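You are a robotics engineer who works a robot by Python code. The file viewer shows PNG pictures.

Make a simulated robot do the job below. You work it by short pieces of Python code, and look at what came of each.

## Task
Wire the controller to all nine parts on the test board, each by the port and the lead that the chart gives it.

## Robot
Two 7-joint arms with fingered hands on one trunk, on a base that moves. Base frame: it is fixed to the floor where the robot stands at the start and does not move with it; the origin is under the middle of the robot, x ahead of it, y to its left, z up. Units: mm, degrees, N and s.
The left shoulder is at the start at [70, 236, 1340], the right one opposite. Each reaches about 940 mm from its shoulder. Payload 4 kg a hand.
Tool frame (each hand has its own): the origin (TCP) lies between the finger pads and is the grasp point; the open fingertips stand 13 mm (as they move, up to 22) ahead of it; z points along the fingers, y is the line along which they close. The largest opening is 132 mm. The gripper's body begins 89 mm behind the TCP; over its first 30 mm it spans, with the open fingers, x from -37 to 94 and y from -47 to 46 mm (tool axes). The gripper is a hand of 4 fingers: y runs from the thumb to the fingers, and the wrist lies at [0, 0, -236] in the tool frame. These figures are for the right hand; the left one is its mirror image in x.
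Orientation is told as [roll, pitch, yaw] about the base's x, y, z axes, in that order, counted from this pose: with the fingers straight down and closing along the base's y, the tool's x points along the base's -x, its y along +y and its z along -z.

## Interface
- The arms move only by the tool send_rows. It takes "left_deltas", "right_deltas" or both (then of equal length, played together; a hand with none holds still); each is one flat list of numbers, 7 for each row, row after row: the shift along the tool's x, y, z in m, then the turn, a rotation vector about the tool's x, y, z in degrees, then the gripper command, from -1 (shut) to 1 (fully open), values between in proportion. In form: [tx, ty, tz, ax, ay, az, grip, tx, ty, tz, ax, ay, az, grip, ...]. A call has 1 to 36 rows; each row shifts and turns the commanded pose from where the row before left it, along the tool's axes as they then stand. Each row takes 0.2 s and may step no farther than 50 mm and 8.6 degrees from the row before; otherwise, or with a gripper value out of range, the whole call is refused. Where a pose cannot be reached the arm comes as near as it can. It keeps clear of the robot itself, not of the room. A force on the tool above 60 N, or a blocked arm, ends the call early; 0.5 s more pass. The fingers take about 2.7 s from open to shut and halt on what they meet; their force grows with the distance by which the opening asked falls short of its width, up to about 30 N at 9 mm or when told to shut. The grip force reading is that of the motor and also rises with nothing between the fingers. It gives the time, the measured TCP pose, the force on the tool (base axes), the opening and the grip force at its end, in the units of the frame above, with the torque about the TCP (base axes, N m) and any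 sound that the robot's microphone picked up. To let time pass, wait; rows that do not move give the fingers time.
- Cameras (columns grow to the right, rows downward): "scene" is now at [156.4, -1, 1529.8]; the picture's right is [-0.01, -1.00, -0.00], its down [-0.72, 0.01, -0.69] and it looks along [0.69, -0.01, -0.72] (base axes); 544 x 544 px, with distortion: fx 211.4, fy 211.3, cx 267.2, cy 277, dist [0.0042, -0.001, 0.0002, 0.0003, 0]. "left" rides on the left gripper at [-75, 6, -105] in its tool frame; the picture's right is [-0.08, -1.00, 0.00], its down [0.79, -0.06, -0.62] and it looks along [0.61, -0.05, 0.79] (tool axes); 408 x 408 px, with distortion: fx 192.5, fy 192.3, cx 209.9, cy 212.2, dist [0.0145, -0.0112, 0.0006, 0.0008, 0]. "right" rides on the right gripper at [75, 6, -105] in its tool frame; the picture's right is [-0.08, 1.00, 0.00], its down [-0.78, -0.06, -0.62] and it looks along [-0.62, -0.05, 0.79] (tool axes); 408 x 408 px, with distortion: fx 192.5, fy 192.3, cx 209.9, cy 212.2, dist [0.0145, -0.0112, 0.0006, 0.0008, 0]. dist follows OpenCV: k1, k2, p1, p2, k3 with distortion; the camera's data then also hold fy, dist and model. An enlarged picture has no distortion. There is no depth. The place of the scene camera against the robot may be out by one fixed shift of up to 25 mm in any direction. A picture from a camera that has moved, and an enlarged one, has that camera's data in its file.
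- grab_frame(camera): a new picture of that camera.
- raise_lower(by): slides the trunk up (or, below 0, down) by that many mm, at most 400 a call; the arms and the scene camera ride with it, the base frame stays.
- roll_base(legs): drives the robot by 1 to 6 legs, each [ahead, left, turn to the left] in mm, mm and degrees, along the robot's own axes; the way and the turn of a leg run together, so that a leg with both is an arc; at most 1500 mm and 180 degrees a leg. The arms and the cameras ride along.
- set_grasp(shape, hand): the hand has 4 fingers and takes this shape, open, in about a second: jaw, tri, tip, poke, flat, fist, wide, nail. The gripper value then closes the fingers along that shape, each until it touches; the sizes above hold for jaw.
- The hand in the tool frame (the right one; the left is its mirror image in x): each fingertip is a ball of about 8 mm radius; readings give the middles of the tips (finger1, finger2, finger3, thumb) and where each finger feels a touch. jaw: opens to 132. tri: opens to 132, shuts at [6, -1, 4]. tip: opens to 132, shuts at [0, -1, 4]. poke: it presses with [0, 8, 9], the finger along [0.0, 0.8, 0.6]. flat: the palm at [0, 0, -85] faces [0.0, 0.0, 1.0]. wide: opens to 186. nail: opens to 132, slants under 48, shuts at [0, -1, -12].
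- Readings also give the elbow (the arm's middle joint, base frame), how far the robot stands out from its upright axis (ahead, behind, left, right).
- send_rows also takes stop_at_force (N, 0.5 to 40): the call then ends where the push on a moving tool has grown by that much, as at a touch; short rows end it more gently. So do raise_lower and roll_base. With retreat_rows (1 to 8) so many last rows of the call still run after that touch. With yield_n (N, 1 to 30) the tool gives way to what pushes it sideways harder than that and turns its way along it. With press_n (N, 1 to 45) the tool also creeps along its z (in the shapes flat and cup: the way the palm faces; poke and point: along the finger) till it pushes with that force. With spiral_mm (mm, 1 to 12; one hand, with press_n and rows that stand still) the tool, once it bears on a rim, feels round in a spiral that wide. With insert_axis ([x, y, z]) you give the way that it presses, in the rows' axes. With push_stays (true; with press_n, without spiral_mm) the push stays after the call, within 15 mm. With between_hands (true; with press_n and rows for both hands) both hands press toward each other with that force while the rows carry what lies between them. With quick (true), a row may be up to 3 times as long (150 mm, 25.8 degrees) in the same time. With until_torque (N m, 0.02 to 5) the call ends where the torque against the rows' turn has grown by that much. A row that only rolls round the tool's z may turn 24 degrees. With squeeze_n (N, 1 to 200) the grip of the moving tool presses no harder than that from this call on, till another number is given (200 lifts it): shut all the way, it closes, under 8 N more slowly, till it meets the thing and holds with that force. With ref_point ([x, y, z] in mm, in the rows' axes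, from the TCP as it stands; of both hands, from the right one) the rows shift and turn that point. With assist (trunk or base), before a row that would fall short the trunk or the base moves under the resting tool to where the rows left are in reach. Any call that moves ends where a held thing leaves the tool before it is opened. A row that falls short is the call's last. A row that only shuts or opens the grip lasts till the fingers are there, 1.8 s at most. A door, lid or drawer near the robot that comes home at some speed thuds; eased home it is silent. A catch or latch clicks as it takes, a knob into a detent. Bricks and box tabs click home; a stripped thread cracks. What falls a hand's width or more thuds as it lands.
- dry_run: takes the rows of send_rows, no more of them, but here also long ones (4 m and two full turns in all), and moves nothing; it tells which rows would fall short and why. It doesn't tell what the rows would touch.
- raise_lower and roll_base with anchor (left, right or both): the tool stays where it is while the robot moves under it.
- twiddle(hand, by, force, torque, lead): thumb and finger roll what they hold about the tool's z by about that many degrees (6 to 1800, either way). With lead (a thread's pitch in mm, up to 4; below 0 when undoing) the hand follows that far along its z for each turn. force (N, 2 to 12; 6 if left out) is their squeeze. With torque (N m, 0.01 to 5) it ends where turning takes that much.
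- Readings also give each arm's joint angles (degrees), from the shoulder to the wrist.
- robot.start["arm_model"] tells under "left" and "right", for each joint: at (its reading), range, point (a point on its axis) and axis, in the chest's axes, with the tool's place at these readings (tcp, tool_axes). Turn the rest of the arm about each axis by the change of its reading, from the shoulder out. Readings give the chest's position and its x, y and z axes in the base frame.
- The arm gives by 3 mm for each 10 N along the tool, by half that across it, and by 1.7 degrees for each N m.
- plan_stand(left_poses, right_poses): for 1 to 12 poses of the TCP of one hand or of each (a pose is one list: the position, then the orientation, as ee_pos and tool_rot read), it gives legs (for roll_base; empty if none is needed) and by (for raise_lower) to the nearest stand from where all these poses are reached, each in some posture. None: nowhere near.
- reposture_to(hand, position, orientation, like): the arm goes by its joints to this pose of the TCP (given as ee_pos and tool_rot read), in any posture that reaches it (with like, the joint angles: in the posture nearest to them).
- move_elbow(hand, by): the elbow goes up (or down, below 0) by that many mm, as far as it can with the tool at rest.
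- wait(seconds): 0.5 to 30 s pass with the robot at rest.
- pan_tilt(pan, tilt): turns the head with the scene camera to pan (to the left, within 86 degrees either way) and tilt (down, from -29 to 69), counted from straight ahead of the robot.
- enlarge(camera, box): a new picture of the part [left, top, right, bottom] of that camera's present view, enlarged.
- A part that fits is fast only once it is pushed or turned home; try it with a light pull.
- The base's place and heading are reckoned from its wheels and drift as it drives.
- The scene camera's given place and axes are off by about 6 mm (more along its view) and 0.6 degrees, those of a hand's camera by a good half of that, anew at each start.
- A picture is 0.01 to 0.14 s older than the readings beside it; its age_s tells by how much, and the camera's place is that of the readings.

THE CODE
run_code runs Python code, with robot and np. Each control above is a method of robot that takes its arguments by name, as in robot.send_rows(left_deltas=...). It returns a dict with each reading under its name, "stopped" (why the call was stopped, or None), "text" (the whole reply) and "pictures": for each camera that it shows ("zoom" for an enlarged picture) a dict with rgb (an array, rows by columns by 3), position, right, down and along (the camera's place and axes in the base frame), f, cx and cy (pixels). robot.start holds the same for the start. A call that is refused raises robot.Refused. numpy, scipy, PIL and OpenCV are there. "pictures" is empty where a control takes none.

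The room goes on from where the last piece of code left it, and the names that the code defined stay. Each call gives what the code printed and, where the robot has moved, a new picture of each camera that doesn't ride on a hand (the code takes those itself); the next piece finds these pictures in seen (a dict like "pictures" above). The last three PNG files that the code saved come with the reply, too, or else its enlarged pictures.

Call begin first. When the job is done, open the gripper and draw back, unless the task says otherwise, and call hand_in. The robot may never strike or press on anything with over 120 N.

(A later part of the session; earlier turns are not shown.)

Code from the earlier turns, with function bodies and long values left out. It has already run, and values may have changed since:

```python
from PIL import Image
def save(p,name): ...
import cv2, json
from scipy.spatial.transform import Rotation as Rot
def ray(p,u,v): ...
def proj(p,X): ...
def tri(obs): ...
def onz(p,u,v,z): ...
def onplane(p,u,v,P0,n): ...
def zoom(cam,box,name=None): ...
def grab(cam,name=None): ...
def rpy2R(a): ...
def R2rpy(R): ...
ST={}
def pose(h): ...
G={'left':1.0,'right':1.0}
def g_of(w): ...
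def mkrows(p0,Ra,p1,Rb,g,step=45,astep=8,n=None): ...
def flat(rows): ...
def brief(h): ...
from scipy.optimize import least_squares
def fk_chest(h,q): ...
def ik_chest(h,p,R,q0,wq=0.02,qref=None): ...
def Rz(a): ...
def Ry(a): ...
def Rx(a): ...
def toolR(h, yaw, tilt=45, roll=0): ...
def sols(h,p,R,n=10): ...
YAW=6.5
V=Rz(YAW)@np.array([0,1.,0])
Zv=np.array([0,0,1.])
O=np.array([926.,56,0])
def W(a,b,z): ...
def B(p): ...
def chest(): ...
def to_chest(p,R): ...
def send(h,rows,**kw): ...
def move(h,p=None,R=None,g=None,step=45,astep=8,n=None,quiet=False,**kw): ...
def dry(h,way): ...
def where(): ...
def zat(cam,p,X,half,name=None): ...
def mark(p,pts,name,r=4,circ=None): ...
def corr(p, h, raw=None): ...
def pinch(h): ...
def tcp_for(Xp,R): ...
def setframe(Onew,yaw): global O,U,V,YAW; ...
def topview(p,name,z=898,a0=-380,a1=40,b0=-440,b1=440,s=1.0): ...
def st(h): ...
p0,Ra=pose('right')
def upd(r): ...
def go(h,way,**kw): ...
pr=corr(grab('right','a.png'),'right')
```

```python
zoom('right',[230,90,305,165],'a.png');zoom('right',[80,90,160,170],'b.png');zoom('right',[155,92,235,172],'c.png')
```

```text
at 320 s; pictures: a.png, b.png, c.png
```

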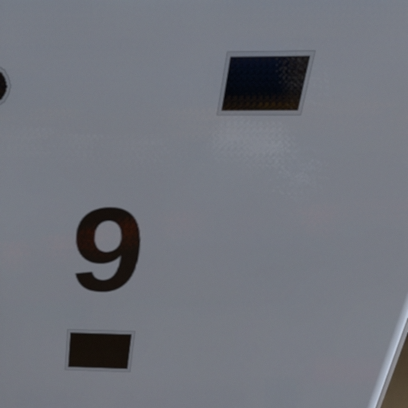

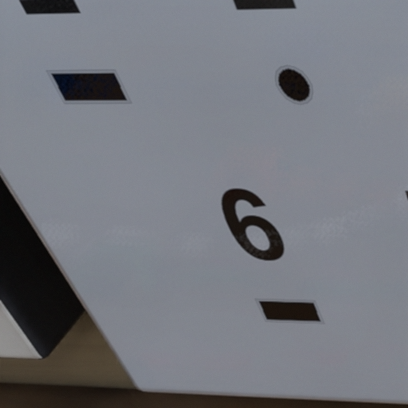

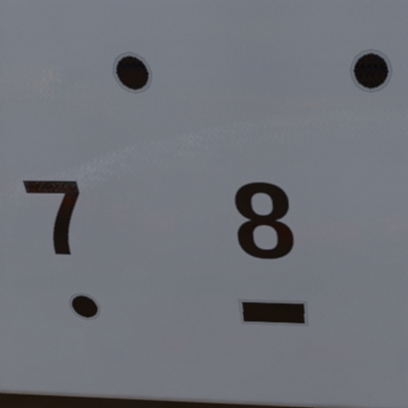

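```python
def projN(p,X):
    d=np.asarray(X,float)-p['position'];zz=d@p['along'];x=d@p['right']/zz;y=d@p['down']/zz
    if p.get('dist') is not None:
        k1,k2,p1,p2,k3=p['dist']; r2=x*x+y*y; k=1+k1*r2+k2*r2*r2
        x,y=x*k+2*p1*x*y+p2*(r2+2*x*x), y*k+p1*(r2+2*y*y)+2*p2*x*y
    return np.stack([p['cx']+p['f']*x,p['cy']+p.get('fy',p['f'])*y],-1)
def rect(p,C,ex,ey,hw,hh,s):
    xs=(np.arange(int(2*hw*s))+.5)/s-hw;ys=(np.arange(int(2*hh*s))+.5)/s-hh
    Xg,Yg=np.meshgrid(xs,ys)
    uv=projN(p,C+Xg[...,None]*ex+Yg[...,None]*ey).astype(np.float32)
    im=cv2.remap(np.asarray(p['rgb']).astype(np.uint8),uv[...,0],uv[...,1],cv2.INTER_LINEAR,borderMode=cv2.BORDER_CONSTANT,borderValue=(0,0,0))
    return im,xs,ys
def blob(p,C,area,hw=15,hh=13,s=6,tol=0.45):
    im,xs,ys=rect(p,C,-V,-Zv,hw,hh,s)
    g=im.astype(float).mean(2);bg=np.percentile(g,75)
    dk=np.percentile(g,1)
    if bg-dk<25: return None
    m=(g<(bg+dk)/2).astype(np.uint8)
    n,lab,stt,cen=cv2.connectedComponentsWithStats(m)
    best=None
    for i in range(1,n):
        x,y,w,h,a=stt[i]
        if x==0 or y==0 or x+w==m.shape[1] or y+h==m.shape[0]: continue
        A=a/s/s
        if area and abs(A/area-1)>tol: continue
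        if A<8: continue
        cx=(cen[i][0]+.5)/s-hw;cy=(cen[i][1]+.5)/s-hh
        d=np.hypot(cx,cy)
        if best is None or d<best[0]: best=(d,cx,cy,w/s,h/s,A)
    if best is None: return None
    X=C-V*best[1]-Zv*best[2]
    return projN(p,X),best
man={'p1':(97,107),'p2':(137,106.5),'p3':(181,106),'p4':(227,105.5),'p5':(279,105),'p6':(136,150.5),'p7':(171,152),'p8':(208,153),'p9':(248,155)}
SK={'p1':[0,96,1013],'p2':[0,48,1013],'p3':[0,0,1013],'p4':[0,-48,1013],'p5':[0,-96,1013],'p6':[0,72,957],'p7':[0,24,957],'p8':[0,-24,957],'p9':[0,-72,957]}
def f(x):
    Uu=Rz(x[3])@[1,0,0];Vv=Rz(x[3])@[0,1,0]
    return np.concatenate([projN(pr,np.array(x[:3])+SK[k][1]*Vv+SK[k][2]*Zv)-man[k] for k in man])
s=least_squares(f,[O[0],O[1],0,YAW]);print(s.x,B(s.x[:3]),np.abs(s.fun).max())
for k in SK: SK[k][2]+=s.x[2]
setframe(s.x[:2],s.x[3])
zr=corr(zoom('right',[75,20,305,250]),'right')
for k in SK: print(k,np.array(blob(zr,W(*SK[k]),None)[1]))
im,_,_=rect(zr,W(0,0,990),-V,-Zv,130,65,4);Image.fromarray(im).save('a.png')
```

```text
[956.7 -20.9  -6.1   2.1] [-15.6 -14.2  -6.1] 0.6420570663992748
p1 [ 0.6  0.6  0.2 14.8  5.5 80.1]
p2 [ 0.3  0.3  0.1  6.3  6.2 29.9]
p3 [ 0.1  0.1  0.   6.5  6.3 30.7]
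p4 [ 0.1 -0.1 -0.1  6.5  6.2 30.7]
p5 [  0.2  -0.2  -0.2  13.    8.8 109.9]
p6 [ 0.5  0.5  0.  15.   5.3 77.7]
p7 [ 0.3  0.3 -0.1  6.2  6.  28.6]
p8 [ 0.1  0.1 -0.1 15.2  5.5 76.7]
p9 [  0.1   0.   -0.1  12.8   9.  110.3]
at 320 s; pictures: a.png
```

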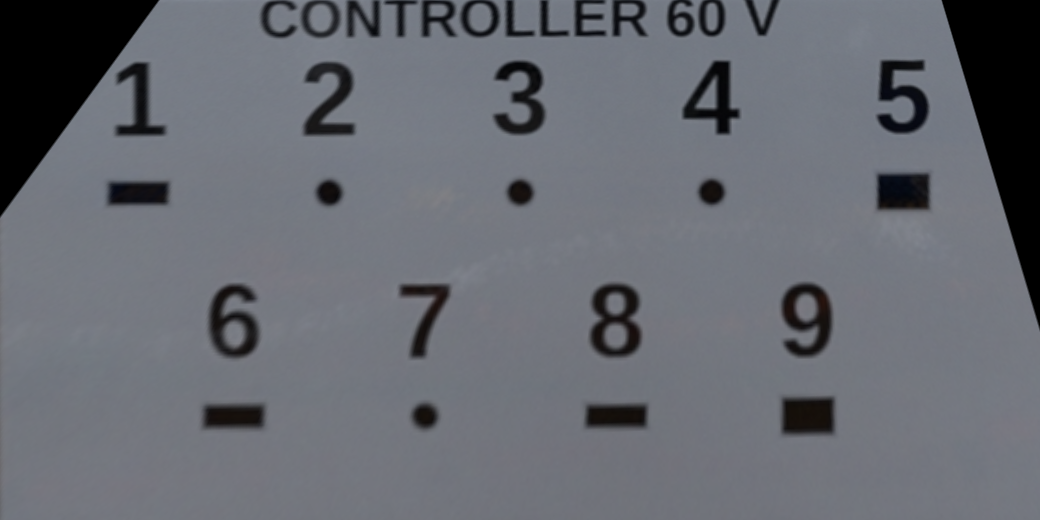

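```python
AREA={'p1':78,'p2':30,'p3':30,'p4':30,'p5':110,'p6':78,'p7':30,'p8':78,'p9':110}
CMD={h:pose(h) for h in G}
def apply_rows(p,R,rows):
    for r in rows:
        p=p+R@np.array(r[:3])*1000;R=R@Rot.from_rotvec(np.radians(r[3:6])).as_matrix()
    return p,R
def resync(h,k=1.0):
    p,R=CMD[h];pm,Rm=pose(h)
    CMD[h]=(p+k*(pm-p),R@Rot.from_rotvec(k*Rot.from_matrix(R.T@Rm).as_rotvec()).as_matrix())
def send(h,rows,**kw):
    r=upd(robot.send_rows(**{h+'_deltas':flat(rows)},**kw)); G[h]=rows[-1][6]
    CMD[h]=apply_rows(*CMD[h],rows)
    if r['stopped'] or any(k in kw for k in('press_n','yield_n','spiral_mm')) or np.linalg.norm(CMD[h][0]-pose(h)[0])>7: resync(h)
    return r
def move(h,p=None,R=None,g=None,step=45,astep=8,n=None,quiet=False,**kw):
    p0,Ra=CMD[h]
    p=p0 if p is None else np.array(p,float); R=Ra if R is None else R; g=G[h] if g is None else g
    rows=mkrows(p0,Ra,p,R,g,step,astep,n)
    while rows:
        r=send(h,rows[:36],**kw); rows=rows[36:]
        if r['stopped']: break
    p1,R1=pose(h);e=np.linalg.norm(p1-p);ea=np.degrees(np.linalg.norm(Rot.from_matrix(R1.T@R).as_rotvec()))
    if not quiet or r['stopped'] or e>5 or ea>2: print(h,'B',B(p1),'err',B(p1)-B(p),'%.1f deg'%ea,'F',np.array(r[h+'_ft_force']),'w',r[h+'_grip_width'],'q',np.array(r[h+'_joint angles']).round(0),'stop',(r['stopped'] or '')[:90])
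    return r
def box_for(p,Xs,m=10,minhalf=34):
    uv=projN(p,np.array(Xs));S=p['rgb'].shape[0]
    uv=np.clip(uv,0,S);c=(uv.min(0)+uv.max(0))/2;half=min(max((uv.max(0)-uv.min(0)).max()/2+m,minhalf),S/2)
    c=np.clip(c,half,S-half);return [c[0]-half,c[1]-half,c[0]+half,c[1]+half]
VIEWS=[]
def calview(h,keys):
    p=corr(grab(h),h);raw=zoom(h,box_for(p,[W(*SK[k]) for k in keys],m=18));z=corr(raw,h)
    o={}
    for k in keys:
        b=blob(z,W(*SK[k]),AREA[k])
        if b is not None: o[k]=b[0]
    v={'h':h,'cam':{k:x for k,x in raw.items() if k!='rgb'},'meas':pose(h),'cmd':CMD[h],'obs':o,'rgb':raw['rgb']};VIEWS.append(v)
    print('   n',len(o),'cam in tool',v['meas'][1].T@(raw['position']-v['meas'][0]))
    return v
PK=[k for k in SK if k[0]=='p']
def calrun(h,L,keys=PK):
    s=1 if h=='right' else -1
    for a,b,z,yw,tl,rl in L:
        if go(h,[(W(a,s*b,z),toolR(h,YAW+s*yw,tilt=tl,roll=rl))]): calview(h,keys)
calview('right',PK)
calrun('right',[(-100,0,990,0,75,0),(-80,20,1000,0,50,0),(-90,-60,990,30,60,0),(-110,-90,1000,45,75,0),(-90,-20,1000,15,70,25),(-90,10,1020,0,70,-25),(-100,60,1000,-20,65,0),(-160,0,1040,0,80,0),(-70,-30,1010,5,45,10),(-70,0,1060,0,60,0)])
```

```text
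n 9 cam in tool [  74.9    5.7 -104.7]
right B [-100.2    0.   990.7] err [-0.2  0.   0.7] 0.1 deg F [ 0.4 -0.2  0.8] w 32.0 q [ 31.  10. -85.  72.  59. -38. 128.] stop 
   n 9 cam in tool [  73.7    6.7 -105.7]
right B [-80.9  18.6 999.8] err [-0.9 -1.4 -0.2] 0.3 deg F [-0.3  0.1  0.7] w 32.0 q [ 32.   8. -64.  80.  26. -62. 130.] stop 
   n 9 cam in tool [  75.     5.  -105.2]
right B [-90.3 -61.1 990.1] err [-0.3 -1.1  0.1] 0.3 deg F [ 0.3 -0.6  0.6] w 32.0 q [ 23.  30. -49.  89.  -8. -25. 132.] stop 
   n 9 cam in tool [  74.5    5.7 -105.7]
right B [-111.   -90.3 1000.7] err [-1.  -0.3  0.7] 0.2 deg F [-0.2  0.7  0.8] w 32.0 q [ 21.  38. -49.  83.  -8.   9. 128.] stop 
   n 9 cam in tool [  73.7    4.7 -105.1]
right B [ -90.7  -21.5 1000. ] err [-0.7 -1.5  0. ] 0.3 deg F [-0.5  0.   1. ] w 32.0 q [ 19.  14. -59.  82.  39. -28.  88.] stop 
   n 8 cam in tool [  73.7    5.7 -106.9]
right B [ -91.7    9.  1019.3] err [-1.7 -1.  -0.7] 0.1 deg F [-0.2 -0.1  0.3] w 32.0 q [ 10.   4. -43.  85.  31. -24. 125.] stop 
   n 9 cam in tool [  75.4    4.4 -105.8]
right B [-101.    59.2 1000.1] err [-1.  -0.8  0.1] 0.3 deg F [0.3 0.5 0.4] w 32.0 q [ 39. -12. -90.  47.  66. -65. 133.] stop 
   n 9 cam in tool [  73.4    5.5 -104.5]
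right B [-161.    -0.9 1039.6] err [-1.  -0.9 -0.4] 0.5 deg F [ 0.6 -0.4  0.2] w 32.0 q [  38.   13. -104.   84.   83.  -46.  118.] stop 
   n 9 cam in tool [  74.5    5.5 -107. ]
right B [ -71.   -30.5 1009.8] err [-1.  -0.5 -0.2] 0.2 deg F [0.  0.5 0.5] w 32.0 q [ 34.  13. -59.  84.  14. -68. 126.] stop 
   n 9 cam in tool [  74.1    4.5 -104.9]
right B [ -70.4   -0.4 1059.3] err [-0.4 -0.4 -0.7] 0.5 deg F [ 0.9 -0.1  0.4] w 32.0 q [ 39.  16. -74.  88.  36. -62. 131.] stop 
   n 7 cam in tool [  74.9    5.6 -105.3]
at 337 s; pictures: scene, 315_zoom.png, 319_zoom.png, 323_zoom.png
```

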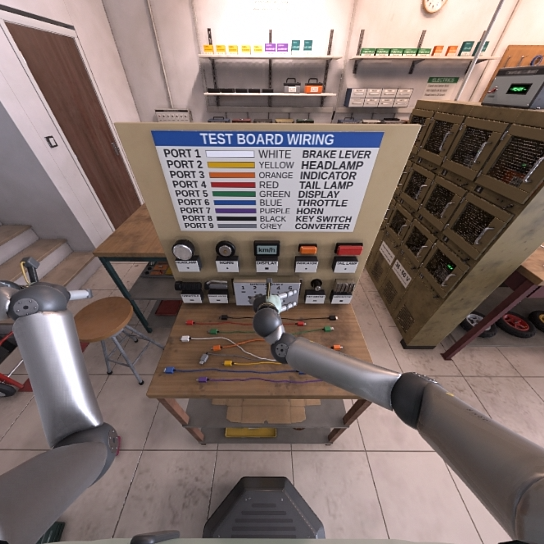

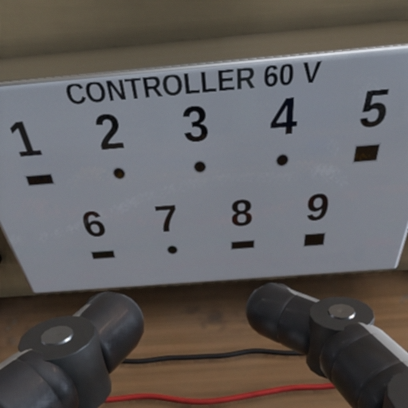

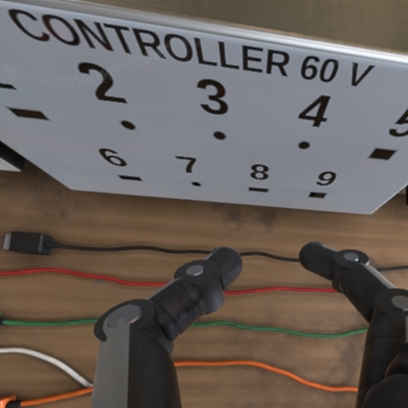

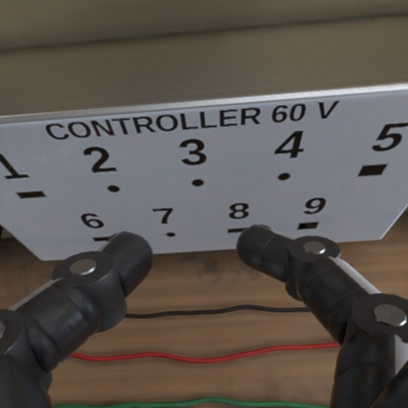

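```python
def camR(c): 
    M=np.stack([c['right'],c['down'],c['along']],1);u,_,vt=np.linalg.svd(M);return u@vt
def mkcam(c,t,R):
    q=dict(c);q['position']=t;q['right'],q['down'],q['along']=R[:,0],R[:,1],R[:,2];return q
def pnp(c,X,uv):
    t0=np.array(c['position'],float);Rc=camR(c)
    f=lambda x:(projN(mkcam(c,t0+x[:3],Rc@Rot.from_rotvec(x[3:]/100).as_matrix()),X)-uv).ravel()
    s=least_squares(f,np.zeros(6),loss='soft_l1',f_scale=0.5);x=s.x
    return t0+x[:3],Rc@Rot.from_rotvec(x[3:]/100).as_matrix(),np.sqrt(np.mean(s.fun**2))
NOM={}
for h,(t,r_,d_,a_) in {'left':([-75,6,-105],[-0.08,-1,0],[0.79,-0.06,-0.62],[0.61,-0.05,0.79]),'right':([75,6,-105],[-0.08,1,0],[-0.78,-0.06,-0.62],[-0.62,-0.05,0.79])}.items():
    NOM[h]=(np.array(t,float),camR({'right':r_,'down':d_,'along':a_}))
def handeye(h,src,views,verbose=True):
    for v in views:
        ks=list(v['obs']);v['pnp']=pnp(v['cam'],np.array([W(*SK[k]) for k in ks]),np.array([v['obs'][k] for k in ks]))
    def tool(v):
        if src=='cam':
            R=camR(v['cam'])@NOM[h][1].T;return v['cam']['position']-R@NOM[h][0],R
        return v[src]
    def f(x):
        out=[];Rb=Rot.from_rotvec(x[9:12]/100).as_matrix();C=W(0,0,980)
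        for v in views:
            p,R=tool(v);t=p+R@(NOM[h][0]+x[:3]);Rc=R@Rot.from_rotvec(x[3:6]/100).as_matrix()@NOM[h][1]
            tp=C+x[6:9]+Rb@(v['pnp'][0]-C);Rp=Rb@v['pnp'][1]
            out.append(np.r_[tp-t,np.degrees(Rot.from_matrix(Rp@Rc.T).as_rotvec())*4])
        return np.concatenate(out)
    s=least_squares(f,np.zeros(12));res=s.fun.reshape(-1,6)
    print(h,src,'dt',s.x[:3],'drot',np.round(np.degrees(s.x[3:6]/100),2).tolist(),'board',s.x[6:9],np.round(np.degrees(s.x[9:12]/100),2).tolist(),'rms mm',np.round(res[:,:3].std(0),2).tolist(),'deg',np.round(res[:,3:].std(0)/4,2).tolist())
    return s.x,res
for src in ['meas','cmd','cam']: x,res=handeye('right',src,VIEWS)
print([round(v['pnp'][2],2) for v in VIEWS])
```

```text
right meas dt [-2.7  3.1 -2.7] drot [-0.13, 0.34, 0.09] board [1.  0.7 2.3] [0.01, -0.07, -0.2] rms mm [0.39, 0.55, 0.34] deg [0.05, 0.06, 0.11]
right cmd dt [-2.9  3.  -1.9] drot [-0.25, 0.25, 0.11] board [2.4 1.1 2. ] [0.05, -0.15, -0.34] rms mm [0.45, 0.65, 0.48] deg [0.09, 0.15, 0.12]
right cam dt [-2.3  4.8 -2.3] drot [0.09, -0.02, 0.06] board [ 0.5 -0.1  1.7] [-0.06, 0.08, -0.02] rms mm [0.56, 0.54, 0.6] deg [0.05, 0.05, 0.09]
[np.float64(0.04), np.float64(0.04), np.float64(0.04), np.float64(0.06), np.float64(0.06), np.float64(0.07), np.float64(0.03), np.float64(0.04), np.float64(0.04), np.float64(0.04), np.float64(0.04)]
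at 337 s; pictures: none, as the robot has not moved
```

```python
x,res=handeye('right','meas',VIEWS)
HE={'right':(NOM['right'][0]+x[:3],Rot.from_rotvec(x[3:6]/100).as_matrix()@NOM['right'][1]),'left':NOM['left']}
setframe(O[:2]+x[6:8],YAW+np.degrees(x[11]/100))
for k in SK: SK[k][2]+=x[8]
def corr(p,h,tool=None):
    pt,Rt=pose(h) if tool is None else tool
    return mkcam(p,pt+Rt@HE[h][0],Rt@HE[h][1])
PARK={'right':lambda:(W(-200,-400,1100),toolR('right',YAW+5,tilt=50)),'left':lambda:(W(-200,400,1100),toolR('left',YAW-5,tilt=50))}
go('right',[(W(-150,-150,1080),toolR('right',YAW+5,tilt=55)),PARK['right']()])
go('left',[(W(-170,200,1080),toolR('left',YAW-5,tilt=55)),(W(-130,40,1000),toolR('left',YAW-10,tilt=70))],g=g_of(34))
calview('left',PK)
calrun('left',[(-100,0,990,0,75,0),(-80,20,1000,0,50,0),(-90,-60,990,30,60,0),(-110,-90,1000,45,75,0),(-90,-20,1000,15,70,25),(-90,10,1020,0,70,-25),(-100,60,1000,-20,65,0),(-160,0,1040,0,80,0),(-70,-30,1010,5,45,10),(-70,0,1040,0,60,0)])
VL=[v for v in VIEWS if v['h']=='left' and len(v['obs'])>=6]
for src in ['cmd','cam','meas']: x,res=handeye('left',src,VL)
print([round(float(v['pnp'][2]),2) for v in VL])
```

```text
right meas dt [-2.7  3.1 -2.7] drot [-0.13, 0.34, 0.09] board [1.  0.7 2.3] [0.01, -0.07, -0.2] rms mm [0.39, 0.55, 0.34] deg [0.05, 0.06, 0.11]
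right B [-152.5 -151.2 1079.9] err [-2.5 -1.2 -0.1] 0.2 deg F [ 0.   0.3 -0.4] w 32.0 q [ 19.  42. -49. 117.   7. -61. 141.] stop 
right B [-201.4 -401.4 1102.1] err [-1.4 -1.4  2.1] 0.3 deg F [ 0.1 -0.4  0.3] w 32.0 q [-17.  56.  11. 118. -40. -33. 163.] stop 
NOT MOVED: left hand would fall short: row 2, 3, 4, 5, 6 (row 2: the arm would meet the robot's body; short by 48.0 mm and 3.0 degrees; another posture of the arm reaches the last pose; with assist the robot looks for a place from which the rows are in reach)
   n 0 cam in tool [ -73.8    5.  -104.3]
NOT MOVED: left hand would fall short: row 2, 3, 4, 5, 6 (row 2: the arm would meet the robot's body; short by 95.0 mm and 6.0 degrees; another posture of the arm reaches the last pose; with assist the robot looks for a place from which the rows are in reach)
left B [ -76.9  -17.8 1000.2] err [3.1 2.2 0.2] 0.3 deg F [-0.2  0.4  0.7] w 39.2 q [ 21.  -7. -42.  76.  40. -50.  94.] stop 
   n 9 cam in tool [ -73.9    5.7 -104.8]
left B [-86.6  61.8 990.2] err [3.4 1.8 0.2] 0.3 deg F [-1.1 -0.9 -0.2] w 39.0 q [ 10.  11. -19.  87. -20. -30. 106.] stop 
   n 9 cam in tool [ -75.2    4.8 -105.7]
left B [-107.6   89.9 1000.5] err [ 2.4 -0.1  0.5] 0.3 deg F [-0.6  0.1 -0.1] w 39.0 q [ 11.  19. -15.  79. -36.   0. 104.] stop 
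   n 9 cam in tool [ -73.5    6.5 -104.4]
left B [-88.6  19.6 999.8] err [ 1.4 -0.4 -0.2] 0.3 deg F [-0.2 -0.7  0.3] w 39.0 q [  5.  -5. -30.  82.  25. -16.  62.] stop 
   n 8 cam in tool [ -74.5    5.5 -104. ]
left B [ -88.2  -11.  1019.7] err [ 1.8 -1.  -0.3] 0.3 deg F [-0.5  1.  -0.2] w 39.0 q [  6.  -7. -31.  84.  24. -18. 112.] stop 
   n 9 cam in tool [ -75.     5.6 -105. ]
left B [ -97.5  -60.2 1000.4] err [ 2.5 -0.2  0.4] 0.5 deg F [-0.6 -0.3  0.1] w 39.0 q [ 41. -14. -92.  44.  62. -67. 138.] stop 
   n 9 cam in tool [ -73.3    6.5 -105.7]
left B [-159.2    0.4 1040.4] err [0.8 0.4 0.4] 0.3 deg F [0.5 0.8 0.5] w 39.0 q [  39.   11. -104.   81.   83.  -47.  118.] stop 
   n 9 cam in tool [ -75.     6.4 -105.6]
left B [ -69.6   31.6 1010.8] err [0.4 1.6 0.8] 0.5 deg F [ 0.1 -0.4 -0.3] w 39.0 q [ 35.  12. -60.  82.  16. -69. 126.] stop 
   n 9 cam in tool [ -74.9    5.3 -105.1]
left B [ -69.2    0.1 1041.1] err [0.8 0.1 1.1] 0.2 deg F [0.  0.  0.4] w 39.0 q [ 37.  13. -74.  83.  37. -59. 130.] stop 
   n 9 cam in tool [ -74.7    5.7 -103. ]
left cmd dt [-1.9  2.  -9.7] drot [-0.02, 0.19, -0.11] board [-1.6  0.5  0.1] [-0.32, -0.1, -0.09] rms mm [0.81, 0.99, 0.74] deg [0.12, 0.07, 0.13]
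left cam dt [-2.7  0.5 -9. ] drot [0.01, 0.03, -0.09] board [ 0.9 -0.1  0.1] [-0.0, -0.05, 0.06] rms mm [0.34, 0.34, 0.43] deg [0.05, 0.06, 0.04]
left meas dt [-2.6  0.1 -8.8] drot [-0.3, 0.21, -0.11] board [1.1 0.4 0.5] [-0.0, -0.03, 0.26] rms mm [0.69, 0.33, 0.47] deg [0.05, 0.07, 0.11]
[0.05, 0.03, 0.03, 0.03, 0.04, 0.04, 0.03, 0.04, 0.04]
at 360 s; pictures: scene, 359_zoom.png, 363_zoom.png, 367_zoom.png
```

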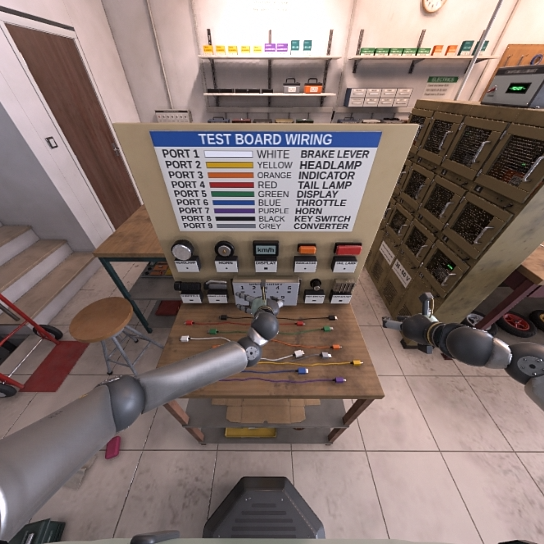

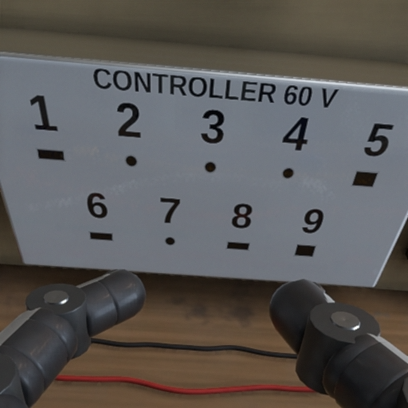

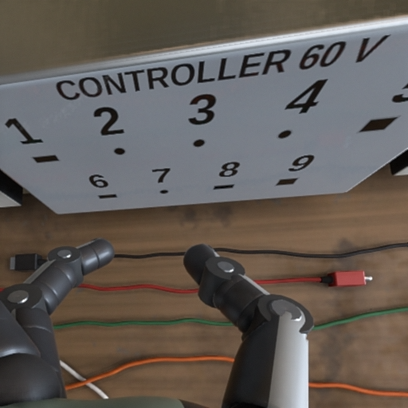

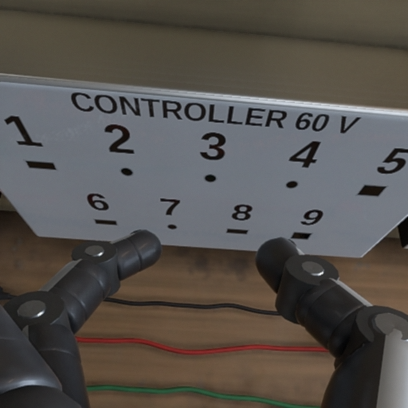

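```python
HE['left']=(NOM['left'][0]+x[:3],Rot.from_rotvec(x[3:6]/100).as_matrix()@NOM['left'][1])
CC={}
for h,VV in (('left',VL),('right',[v for v in VIEWS if v['h']=='right'])):
    xx,_=handeye(h,'cam',VV);CC[h]=xx
def corr(p,h,tool=None):
    pt,Rt=pose(h) if tool is None else tool
    t1,R1=pt+Rt@HE[h][0],Rt@HE[h][1]
    R=camR(p)@NOM[h][1].T;t2=p['position']+R@CC[h][:3];R2=R@Rot.from_rotvec(CC[h][3:6]/100).as_matrix()@NOM[h][1]
    return mkcam(p,(t1+t2)/2,R1@Rot.from_rotvec(Rot.from_matrix(R1.T@R2).as_rotvec()/2).as_matrix())
setframe(O[:2]+[0.3,0.0],YAW+0.1)
_send=send
def send(h,rows,**kw):
    r=_send(h,rows,**kw); resync(h,0.25); return r
z1=SK['p1'][2]
SK.update({'thr':[10,325,z1-63],'brake':[10,210,z1-63],'key':[10,-213,z1-63],'conv':[10,-328,z1-63],'head':[10,300,z1+117],'horn':[10,150,z1+117],'disp':[10,0,z1+117],'ind':[10,-150,z1+117],'tail':[10,-300,z1+117]})
AREA.update({'thr':78,'brake':78,'key':78,'conv':110,'head':30,'horn':30,'disp':110,'ind':30,'tail':30})
OBS={k:[] for k in SK}
def mapview(h,keys):
    p=corr(grab(h),h)
    for k in keys:
        X=W(*SK[k]);u,v=proj(p,X)
        if not(15<u<393 and 15<v<393): continue
        z=corr(zoom(h,box_for(p,[X],minhalf=45)),h);b=blob(z,X,AREA[k],hw=20,hh=16)
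        if b is not None: OBS[k].append(({kk:x for kk,x in z.items() if kk!='rgb'},*b[0]))
        print('  ',k,None if b is None else np.array(b[1]))
for a,b,z,yw,tl,ks in [(-100,60,1120,0,65,['horn','disp']),(-100,-50,1110,-10,65,['horn','disp','ind']),(-100,210,1110,0,65,['horn','head','disp']),(-100,320,1110,-10,65,['horn','head']),(-100,340,980,-10,60,['thr','brake']),(-100,200,980,0,60,['thr','brake','p1','p6']),(-120,270,1040,0,65,['thr','brake','head'])]:
    if go('left',[(W(a,b,z),toolR('left',YAW+yw,tilt=tl))]): mapview('left',ks)
```

```text
left cam dt [-2.7  0.5 -9. ] drot [0.01, 0.03, -0.09] board [ 0.9 -0.1  0.1] [-0.0, -0.05, 0.06] rms mm [0.34, 0.34, 0.43] deg [0.05, 0.06, 0.04]
right cam dt [-2.3  4.8 -2.3] drot [0.09, -0.02, 0.06] board [-0.5 -0.8 -0.6] [-0.06, 0.08, 0.18] rms mm [0.56, 0.54, 0.6] deg [0.05, 0.05, 0.09]
left B [ -98.8   59.  1120.9] err [ 1.2 -1.   0.9] 0.2 deg F [-0.1 -0.2  0.3] w 39.0 q [ 42.  26. -80. 103.  50. -66. 123.] stop 
   horn [ 1.6  1.3 -0.8  6.8  6.7 33.8]
   disp [  1.1  -0.6  -1.   13.    9.  115.2]
left B [ -99.7  -49.3 1110.5] err [0.3 0.7 0.5] 0.3 deg F [0.4 0.1 0.5] w 39.0 q [ 41.  15. -78.  95.  39. -60. 126.] stop 
   disp [  2.9  -1.4  -2.5  13.    9.  114.7]
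   ind [ 4.8 -4.  -2.7  6.7  6.7 33.3]
left B [ -99.3  212.7 1110.1] err [0.7 2.7 0.1] 0.1 deg F [ 0.4 -0.4  0.1] w 39.0 q [ 30.  47. -61. 111.  22. -54. 142.] stop 
   horn [ 1.8 -1.1 -1.4  6.8  6.5 33.2]
   head [ 1.4  0.6 -1.3  6.8  6.7 33.9]
left B [ -99.9  320.3 1110.7] err [0.1 0.3 0.7] 0.2 deg F [-0.3 -0.6 -0.5] w 39.0 q [ 26.  66. -52. 108.   2. -28. 160.] stop 
   horn [ 2.8 -2.4 -1.5  6.8  6.7 34.4]
   head [ 1.7 -0.9 -1.4  6.8  6.5 33.7]
left B [-97.6 340.6 978.8] err [ 2.4  0.6 -1.2] 0.3 deg F [-0.5 -0.2 -0.1] w 39.0 q [ 24.  56. -59.  90.   7. -18. 155.] stop 
   thr [ 4.  -3.9  0.7 15.2  5.8 85.4]
   brake [ 4.8 -4.7  0.5 15.2  5.7 84.6]
left B [-100.8  198.4  982.2] err [-0.8 -1.6  2.2] 0.1 deg F [ 0.4 -0.2 -1.2] w 39.0 q [ 25.  38. -64.  94.  25. -44. 141.] stop 
   thr [ 2.  -2.  -0.5 15.2  5.7 84.9]
   brake [ 2.8 -2.8 -0.7 15.2  5.7 84.9]
   p1 [ 2.2 -1.6 -1.6 15.3  5.5 82.8]
   p6 [ 2.6 -1.7 -2.  15.2  5.7 84.3]
left B [-120.7  268.9 1040.9] err [-0.7 -1.1  0.9] 0.3 deg F [ 0.   0.  -0.4] w 39.0 q [ 22.  52. -61. 106.  25. -41. 144.] stop 
   thr [ 2.4 -2.4  0.5 15.3  6.  85.6]
   brake [ 2.9 -2.9  0.3 15.2  5.8 84.4]
at 369 s; pictures: scene, 400_zoom.png, 404_zoom.png, 405_zoom.png
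```

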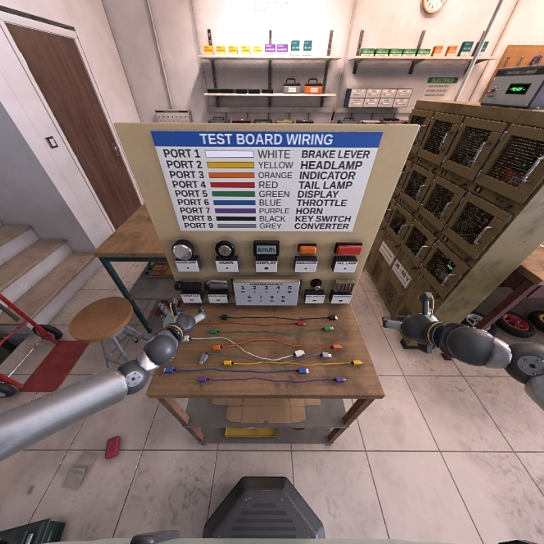

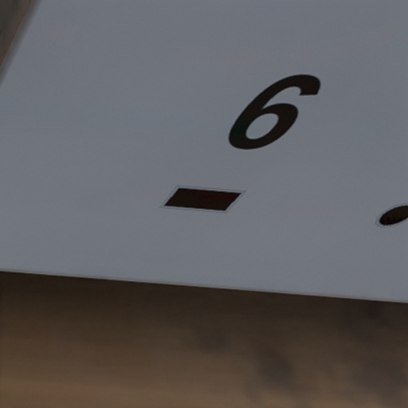

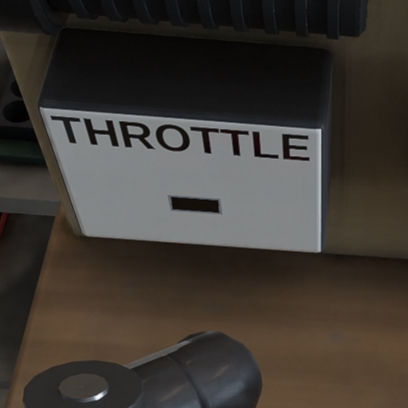

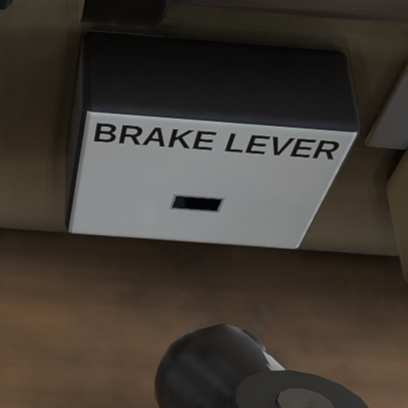

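```python
go('left',[PARK['left']()])
for a,b,z,yw,tl,ks in [(-100,-340,980,10,60,['key','conv']),(-100,-200,980,0,60,['key','conv','p5','p9']),(-120,-270,1040,0,65,['key','conv']),(-100,-320,1110,10,65,['ind','tail']),(-100,-210,1110,0,65,['ind','tail']),(-100,-60,1120,0,65,['ind','disp'])]:
    if go('right',[(W(a,b,z),toolR('right',YAW+yw,tilt=tl))]): mapview('right',ks)
go('right',[PARK['right']()])
for k in OBS:
    if len(OBS[k])>1:
        X,e=tri(OBS[k]);print(k,B(X),e)
print(SK)
```

```text
left B [-199.6  400.  1096.7] err [ 0.4 -0.  -3.3] 0.1 deg F [ 0.3  0.4 -0.6] w 39.0 q [-14.  73.  -6. 119. -23. -31. 173.] stop 
right B [-100.3 -341.6  981.6] err [-0.3 -1.6  1.6] 0.4 deg F [ 0.6  0.1 -0.7] w 32.0 q [  2.  37. -12.  89. -16. -19. 129.] stop 
   key [ 1.8  0.6  1.7 15.2  5.7 85. ]
   conv [  1.6   0.7   1.5  13.    9.2 117. ]
right B [-100.6 -201.9  979.3] err [-0.6 -1.9 -0.7] 0.2 deg F [ 1.3  0.  -0.3] w 32.0 q [  4.  20. -26.  95.  14. -36. 112.] stop 
   key [ 3.  -0.3  3.  15.3  5.8 86.1]
   conv [  2.9   0.2   2.8  13.    9.2 117.3]
   p5 [  1.5  -0.2   1.5  13.    9.  117. ]
   p9 [  2.   -0.4   2.   13.2   9.  116.4]
right B [-121.8 -269.9 1039. ] err [-1.8  0.1 -1. ] 0.3 deg F [-0.8  0.1  0.2] w 32.0 q [ -3.  29. -18. 106.   8. -35. 119.] stop 
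   key [ 2.3 -0.4  2.3 15.3  5.8 86.9]
   conv [  2.3   0.    2.3  13.    9.2 117.9]
right B [-101.8 -320.  1107.5] err [-1.8  0.  -2.5] 0.1 deg F [-0.3  1.1 -0.5] w 32.0 q [  0.  42.  -7. 108. -20. -29. 138.] stop 
   ind [ 2.9  2.8 -0.7  6.7  6.5 33.4]
   tail [ 1.4  1.1 -0.9  6.8  6.7 33.6]
right B [-102.  -207.8 1108. ] err [-2.   2.2 -2. ] 0.3 deg F [-0.6 -0.5 -0.4] w 32.0 q [  6.  27. -26. 112.  15. -49. 114.] stop 
   ind [ 1.4  1.4  0.1  6.7  6.7 33.8]
   tail [ 0.1 -0.1  0.1  6.8  6.8 33.9]
right B [ -99.5  -56.6 1119.1] err [ 0.5  3.4 -0.9] 0.3 deg F [ 0.   0.1 -0.4] w 32.0 q [ 18.  11. -49. 104.  49. -52.  91.] stop 
   ind [ 1.6 -0.7 -1.5  6.8  6.7 33.9]
   disp [  1.9   1.4  -1.3  13.    9.  115.5]
right B [-198.5 -402.8 1101.8] err [ 1.5 -2.8  1.8] 0.1 deg F [-1.4 -0.2  0.2] w 32.0 q [ -8.  35.  22. 116. -58. -39. 152.] stop 
thr [ 11.8 328.3 944.2] [0.44, 0.65, 0.57]
brake [ 12.3 212.7 943.9] [0.37, 0.64, 0.52]
key [  10.7 -212.6  943.2] [0.49, 0.5, 0.16]
conv [  10.7 -328.4  943.3] [0.53, 0.46, 0.19]
head [  12.3  300.4 1126.3] [0.05, 0.05]
horn [  12.5  149.9 1126. ] [0.45, 0.33, 0.27]
disp [  11.8    0.4 1126.8] [0.68, 1.65, 1.18]
ind [  13.4 -149.9 1125.5] [1.65, 0.56, 1.11, 1.04]
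tail [  11.8 -300.6 1125.6] [0.42, 0.42]
{'p1': [0, 96, np.float64(1009.2037939388877)], 'p2': [0, 48, np.float64(1009.2037939388877)], 'p3': [0, 0, np.float64(1009.2037939388877)], 'p4': [0, -48, np.float64(1009.2037939388877)], 'p5': [0, -96, np.float64(1009.2037939388877)], 'p6': [0, 72, np.float64(953.2037939388877)], 'p7': [0, 24, np.float64(953.2037939388877)], 'p8': [0, -24, np.float64(953.2037939388877)], 'p9': [0, -72, np.float64(953.2037939388877)], 'thr': [10, 325, np.float64(946.2037939388877)], 'brake': [10, 210, np.float64(946.2037939388877)], 'key': [10, -213, np.float64(946.2037939388877)], 'conv': [10, -328, np.float64(946.2037939388877)], 'head': [10, 300, np.float64(1126.2037939388877)], 'horn': [10, 150, np.float64(1126.2037939388877)], 'disp': [10, 0, np.float64(1126.2037939388877)], 'ind': [10, -150, np.float64(1126.2037939388877)], 'tail': [10, -300, np.float64(1126.2037939388877)]}
at 382 s; pictures: scene, 435_zoom.png, 439_zoom.png, 440_zoom.png
```

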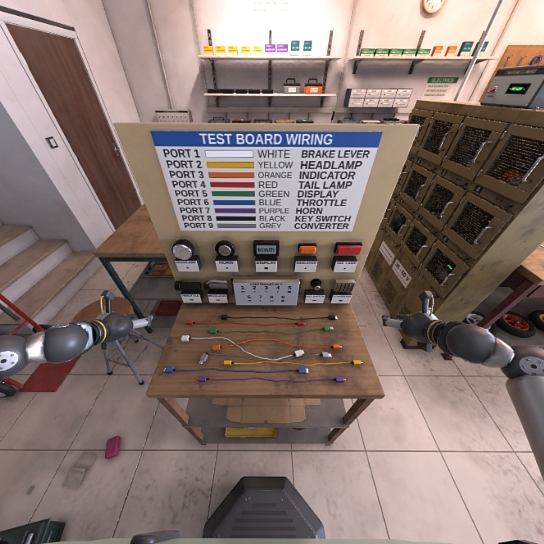

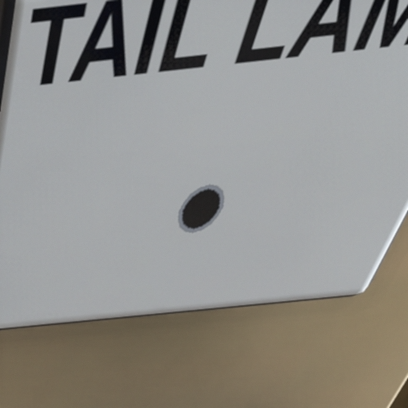

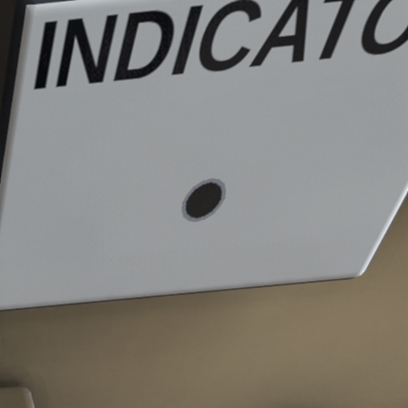

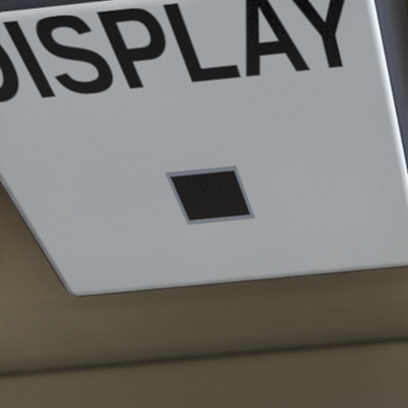

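```python
SK.update({'thr':[12,328.3,943.7],'brake':[12,212.7,943.7],'key':[11.3,-212.7,943.5],'conv':[11.3,-328.3,943.5],'head':[12,300.3,1126],'horn':[12,150,1126],'disp':[12,0,1126],'ind':[12,-150,1126],'tail':[12,-300.3,1126]})
go('right',[(W(-200,-380,1020),toolR('right',YAW+50,tilt=55)),(W(-190,-330,950),toolR('right',YAW+85,tilt=70))])
pr=corr(grab('right'),'right')
ims=[]
for a,b in [(-213,-240),(-100,-262),(-193,-125),(-260,-130)]:
    ims.append(np.asarray(zat('right',pr,W(a,b,890),34)['rgb']))
Image.fromarray(np.vstack([np.hstack(ims[:2]),np.hstack(ims[2:])]).astype(np.uint8)).save('b.png');save(pr,'a.png')
```

```text
NOT MOVED: right hand would fall short: row 5 (row 5: the arm is stretched; short by 5.0 mm and 2.0 degrees; the last pose is in reach with the trunk moved by -150.0 mm; with assist the robot looks for a place from which the rows are in reach)
at 382 s; pictures: scene, b.png, a.png
```

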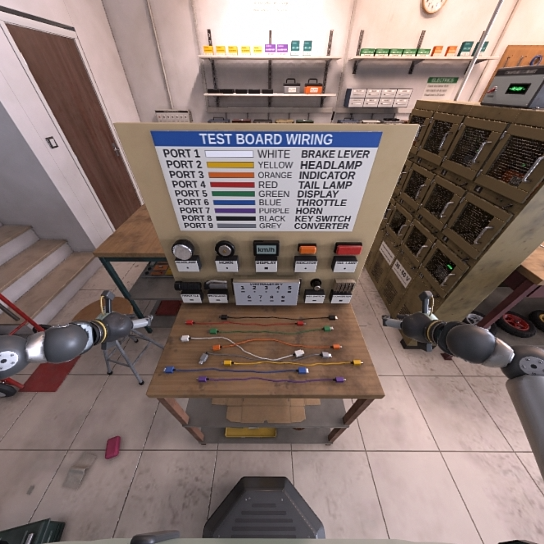

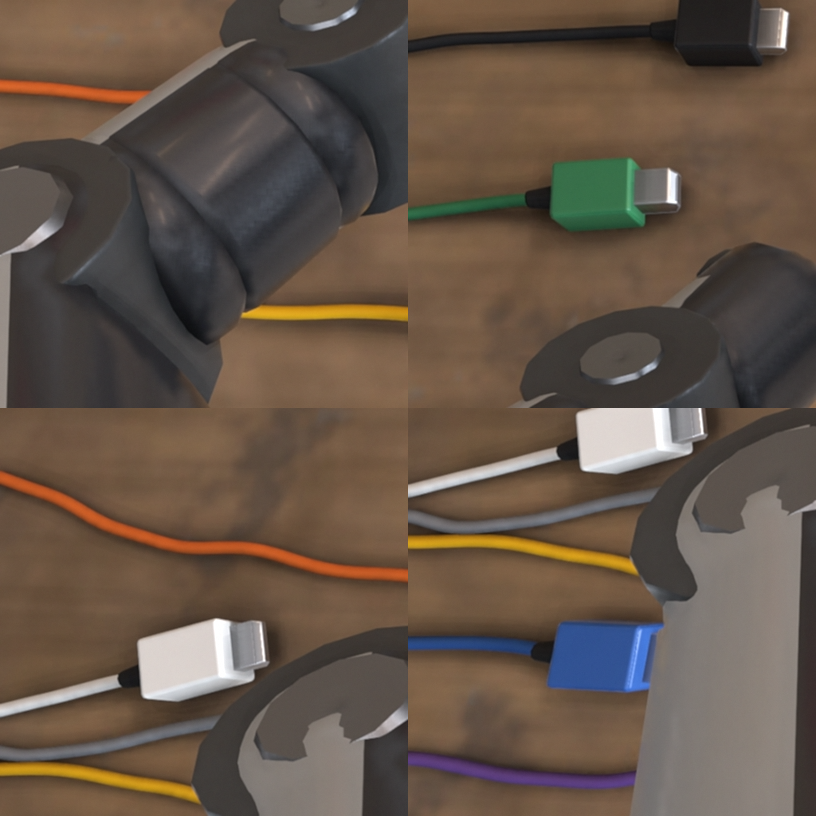

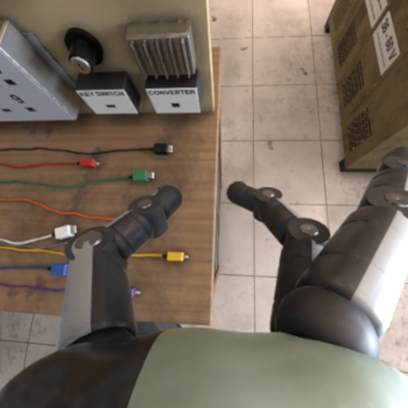

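```python
def lift_trunk(by):
    r=upd(robot.raise_lower(by=by))
    for h in G: resync(h)
    return r
go('right',[(W(-200,-520,1180),toolR('right',YAW-5,tilt=50))])
go('left',[(W(-190,200,1180),toolR('left',YAW-30,tilt=45))])
lift_trunk(-115)
TZ=882.
PIN=np.array([0,-1.0,4.2])
def tcp_for(Xp,R): return np.array(Xp)-R@PIN
def pinch(h):
    p,R=pose(h);return p+R@PIN
def hover(h,a,b,hd,z=TZ+55,tilt=40,roll=2):
    R=toolR(h,YAW+hd,tilt=tilt,roll=roll);return tcp_for(W(a,b,z),R),R
go('left',[(W(-200,-20,1040),toolR('left',YAW-65,tilt=40)),hover('left',-213,-160,-90,z=TZ+80)],g=g_of(32))
pl=corr(grab('left','a.png'),'left');z1_=corr(zat('left',pl,W(-213,-232,890),45,'b.png'),'left')
```

```text
right B [-199.1 -521.4 1181.3] err [ 0.9 -1.4  1.3] 0.3 deg F [ 0.3 -0.5 -0.8] w 32.0 q [ -5.  46.  34. 111. -70. -36. 166.] stop 
NOT MOVED: left hand would fall short: row 3 (row 3: joint 5, 7 at its end (1 is at the shoulder); short by 58.0 mm and 6.0 degrees; another posture of the arm reaches the last pose; with assist the robot looks for a place from which the rows are in reach)
left B [-202.6  -20.1 1041. ] err [-2.6 -0.1  1. ] 0.3 deg F [ 0.1 -0.6 -0.3] w 33.0 q [ 54.  28. -50. 105. -74. -24. 168.] stop 
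left B [-210.7 -158.7  965.2] err [ 1.4 -1.4 -0.1] 0.3 deg F [ 0.4 -0.6  0. ] w 33.0 q [ 57.   8. -61.  75. -67. -15. 135.] stop
at 389 s; pictures: scene, a.png, b.png
```

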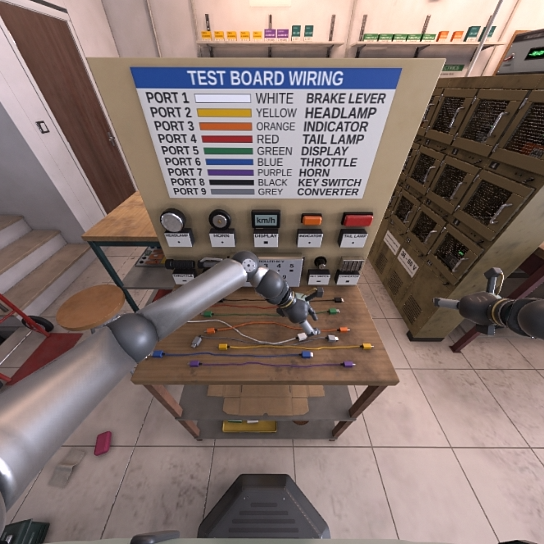

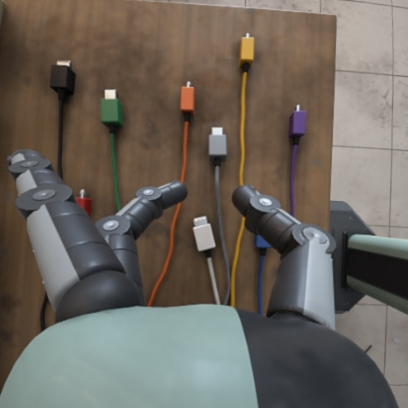

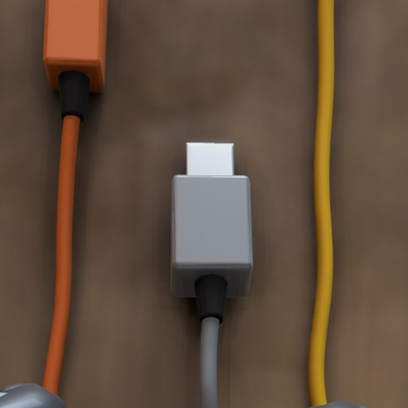

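```python
zo1=corr(zat('left',pl,W(-185,-268,890),34),'left')
go('left',[hover('left',-213,-245,-90,z=TZ+50)])
pl=corr(grab('left'),'left');z2_=corr(zat('left',pl,W(-213,-232,890),34),'left')
zo2=corr(zat('left',pl,W(-180,-268,890),34),'left')
def tile(ps,name,cols=2):
    ims=[np.asarray(p['rgb'] if isinstance(p,dict) else p).astype(np.uint8) for p in ps]
    while len(ims)%cols: ims.append(np.zeros_like(ims[0]))
    Image.fromarray(np.vstack([np.hstack(ims[i:i+cols]) for i in range(0,len(ims),cols)])).save(name)
save(z2_,'a.png');save(zo1,'b.png');save(zo2,'c.png')
```

```text
left B [-210.6 -242.7  934.9] err [ 1.5 -0.4 -0.4] 0.2 deg F [0.1 0.3 0. ] w 33.0 q [ 58.  -4. -66.  60. -59. -15. 130.] stop
at 391 s; pictures: scene, a.png, b.png, c.png
```

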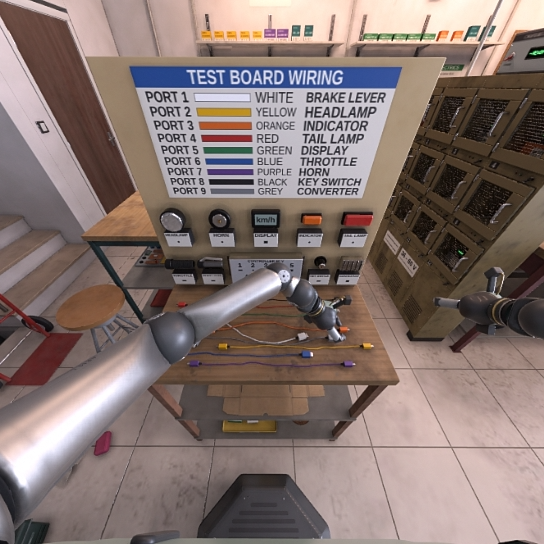

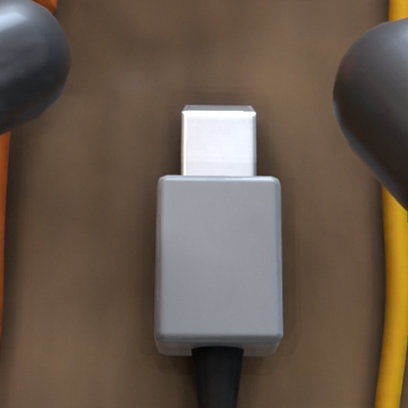

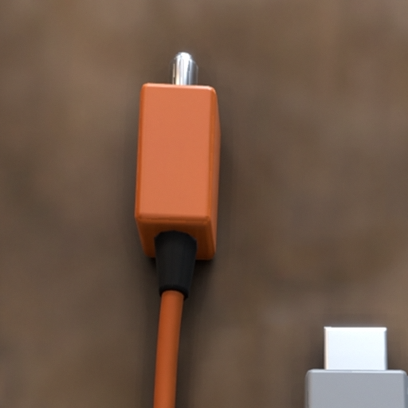

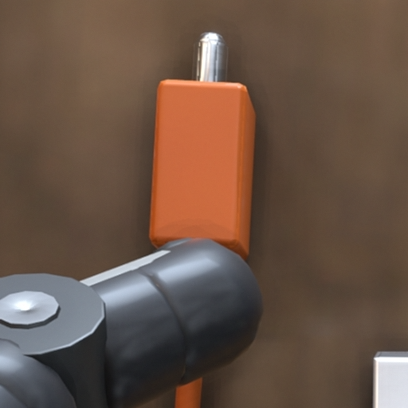

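```python
g1=[(172,175),(250,175),(253,266),(171,266),(186,143),(234,143)];g2=[(158,176),(280,176),(284,339),(154,339),(181,110),(257,110)]
Xs=[]
for a,b in zip(g1,g2):
    X,e=tri([(z1_,*a),(z2_,*b)]);print(B(X),e);Xs.append(X)
print('bottom rear',B(onz(z1_,172,297,TZ)),B(onz(z1_,249,297,TZ)),B(onz(z2_,160,356,TZ)))
o1=[(141,83),(215,86),(211,221),(135,218)];o2=[(157,80),(247,83),(238,243),(149,240)]
for a,b in zip(o1,o2):
    X,e=tri([(zo1,*a),(zo2,*b)]);print(B(X),e)
print(B(tri([(zo1,185,52),(zo2,212,32)])[0]),B(onz(zo1,213,260,TZ)))
```

```text
[-205.5 -235.3  896.7] [0.17, 0.17]
[-224.  -236.6  896.8] [0.09, 0.09]
[-225.6 -212.7  902.9] [0.19, 0.19]
[-206.7 -211.5  902.8] [0.21, 0.21]
[-208.3 -246.1  890.7] [0.1, 0.1]
[-220.2 -246.9  890.7] [0.16, 0.16]
bottom rear [-207.  -210.4  882. ] [-226.6 -211.7  882. ] [-207.6 -206.6  882. ]
[-172.9 -285.1  897.4] [0.16, 0.16]
[-186.3 -285.8  897. ] [0.31, 0.31]
[-186.8 -261.4  896.5] [0.09, 0.09]
[-173.3 -260.9  896.6] [0.19, 0.19]
[-179.8 -294.9  892.5] [-186.1 -261.9  882. ]
at 391 s; pictures: none, as the robot has not moved
```

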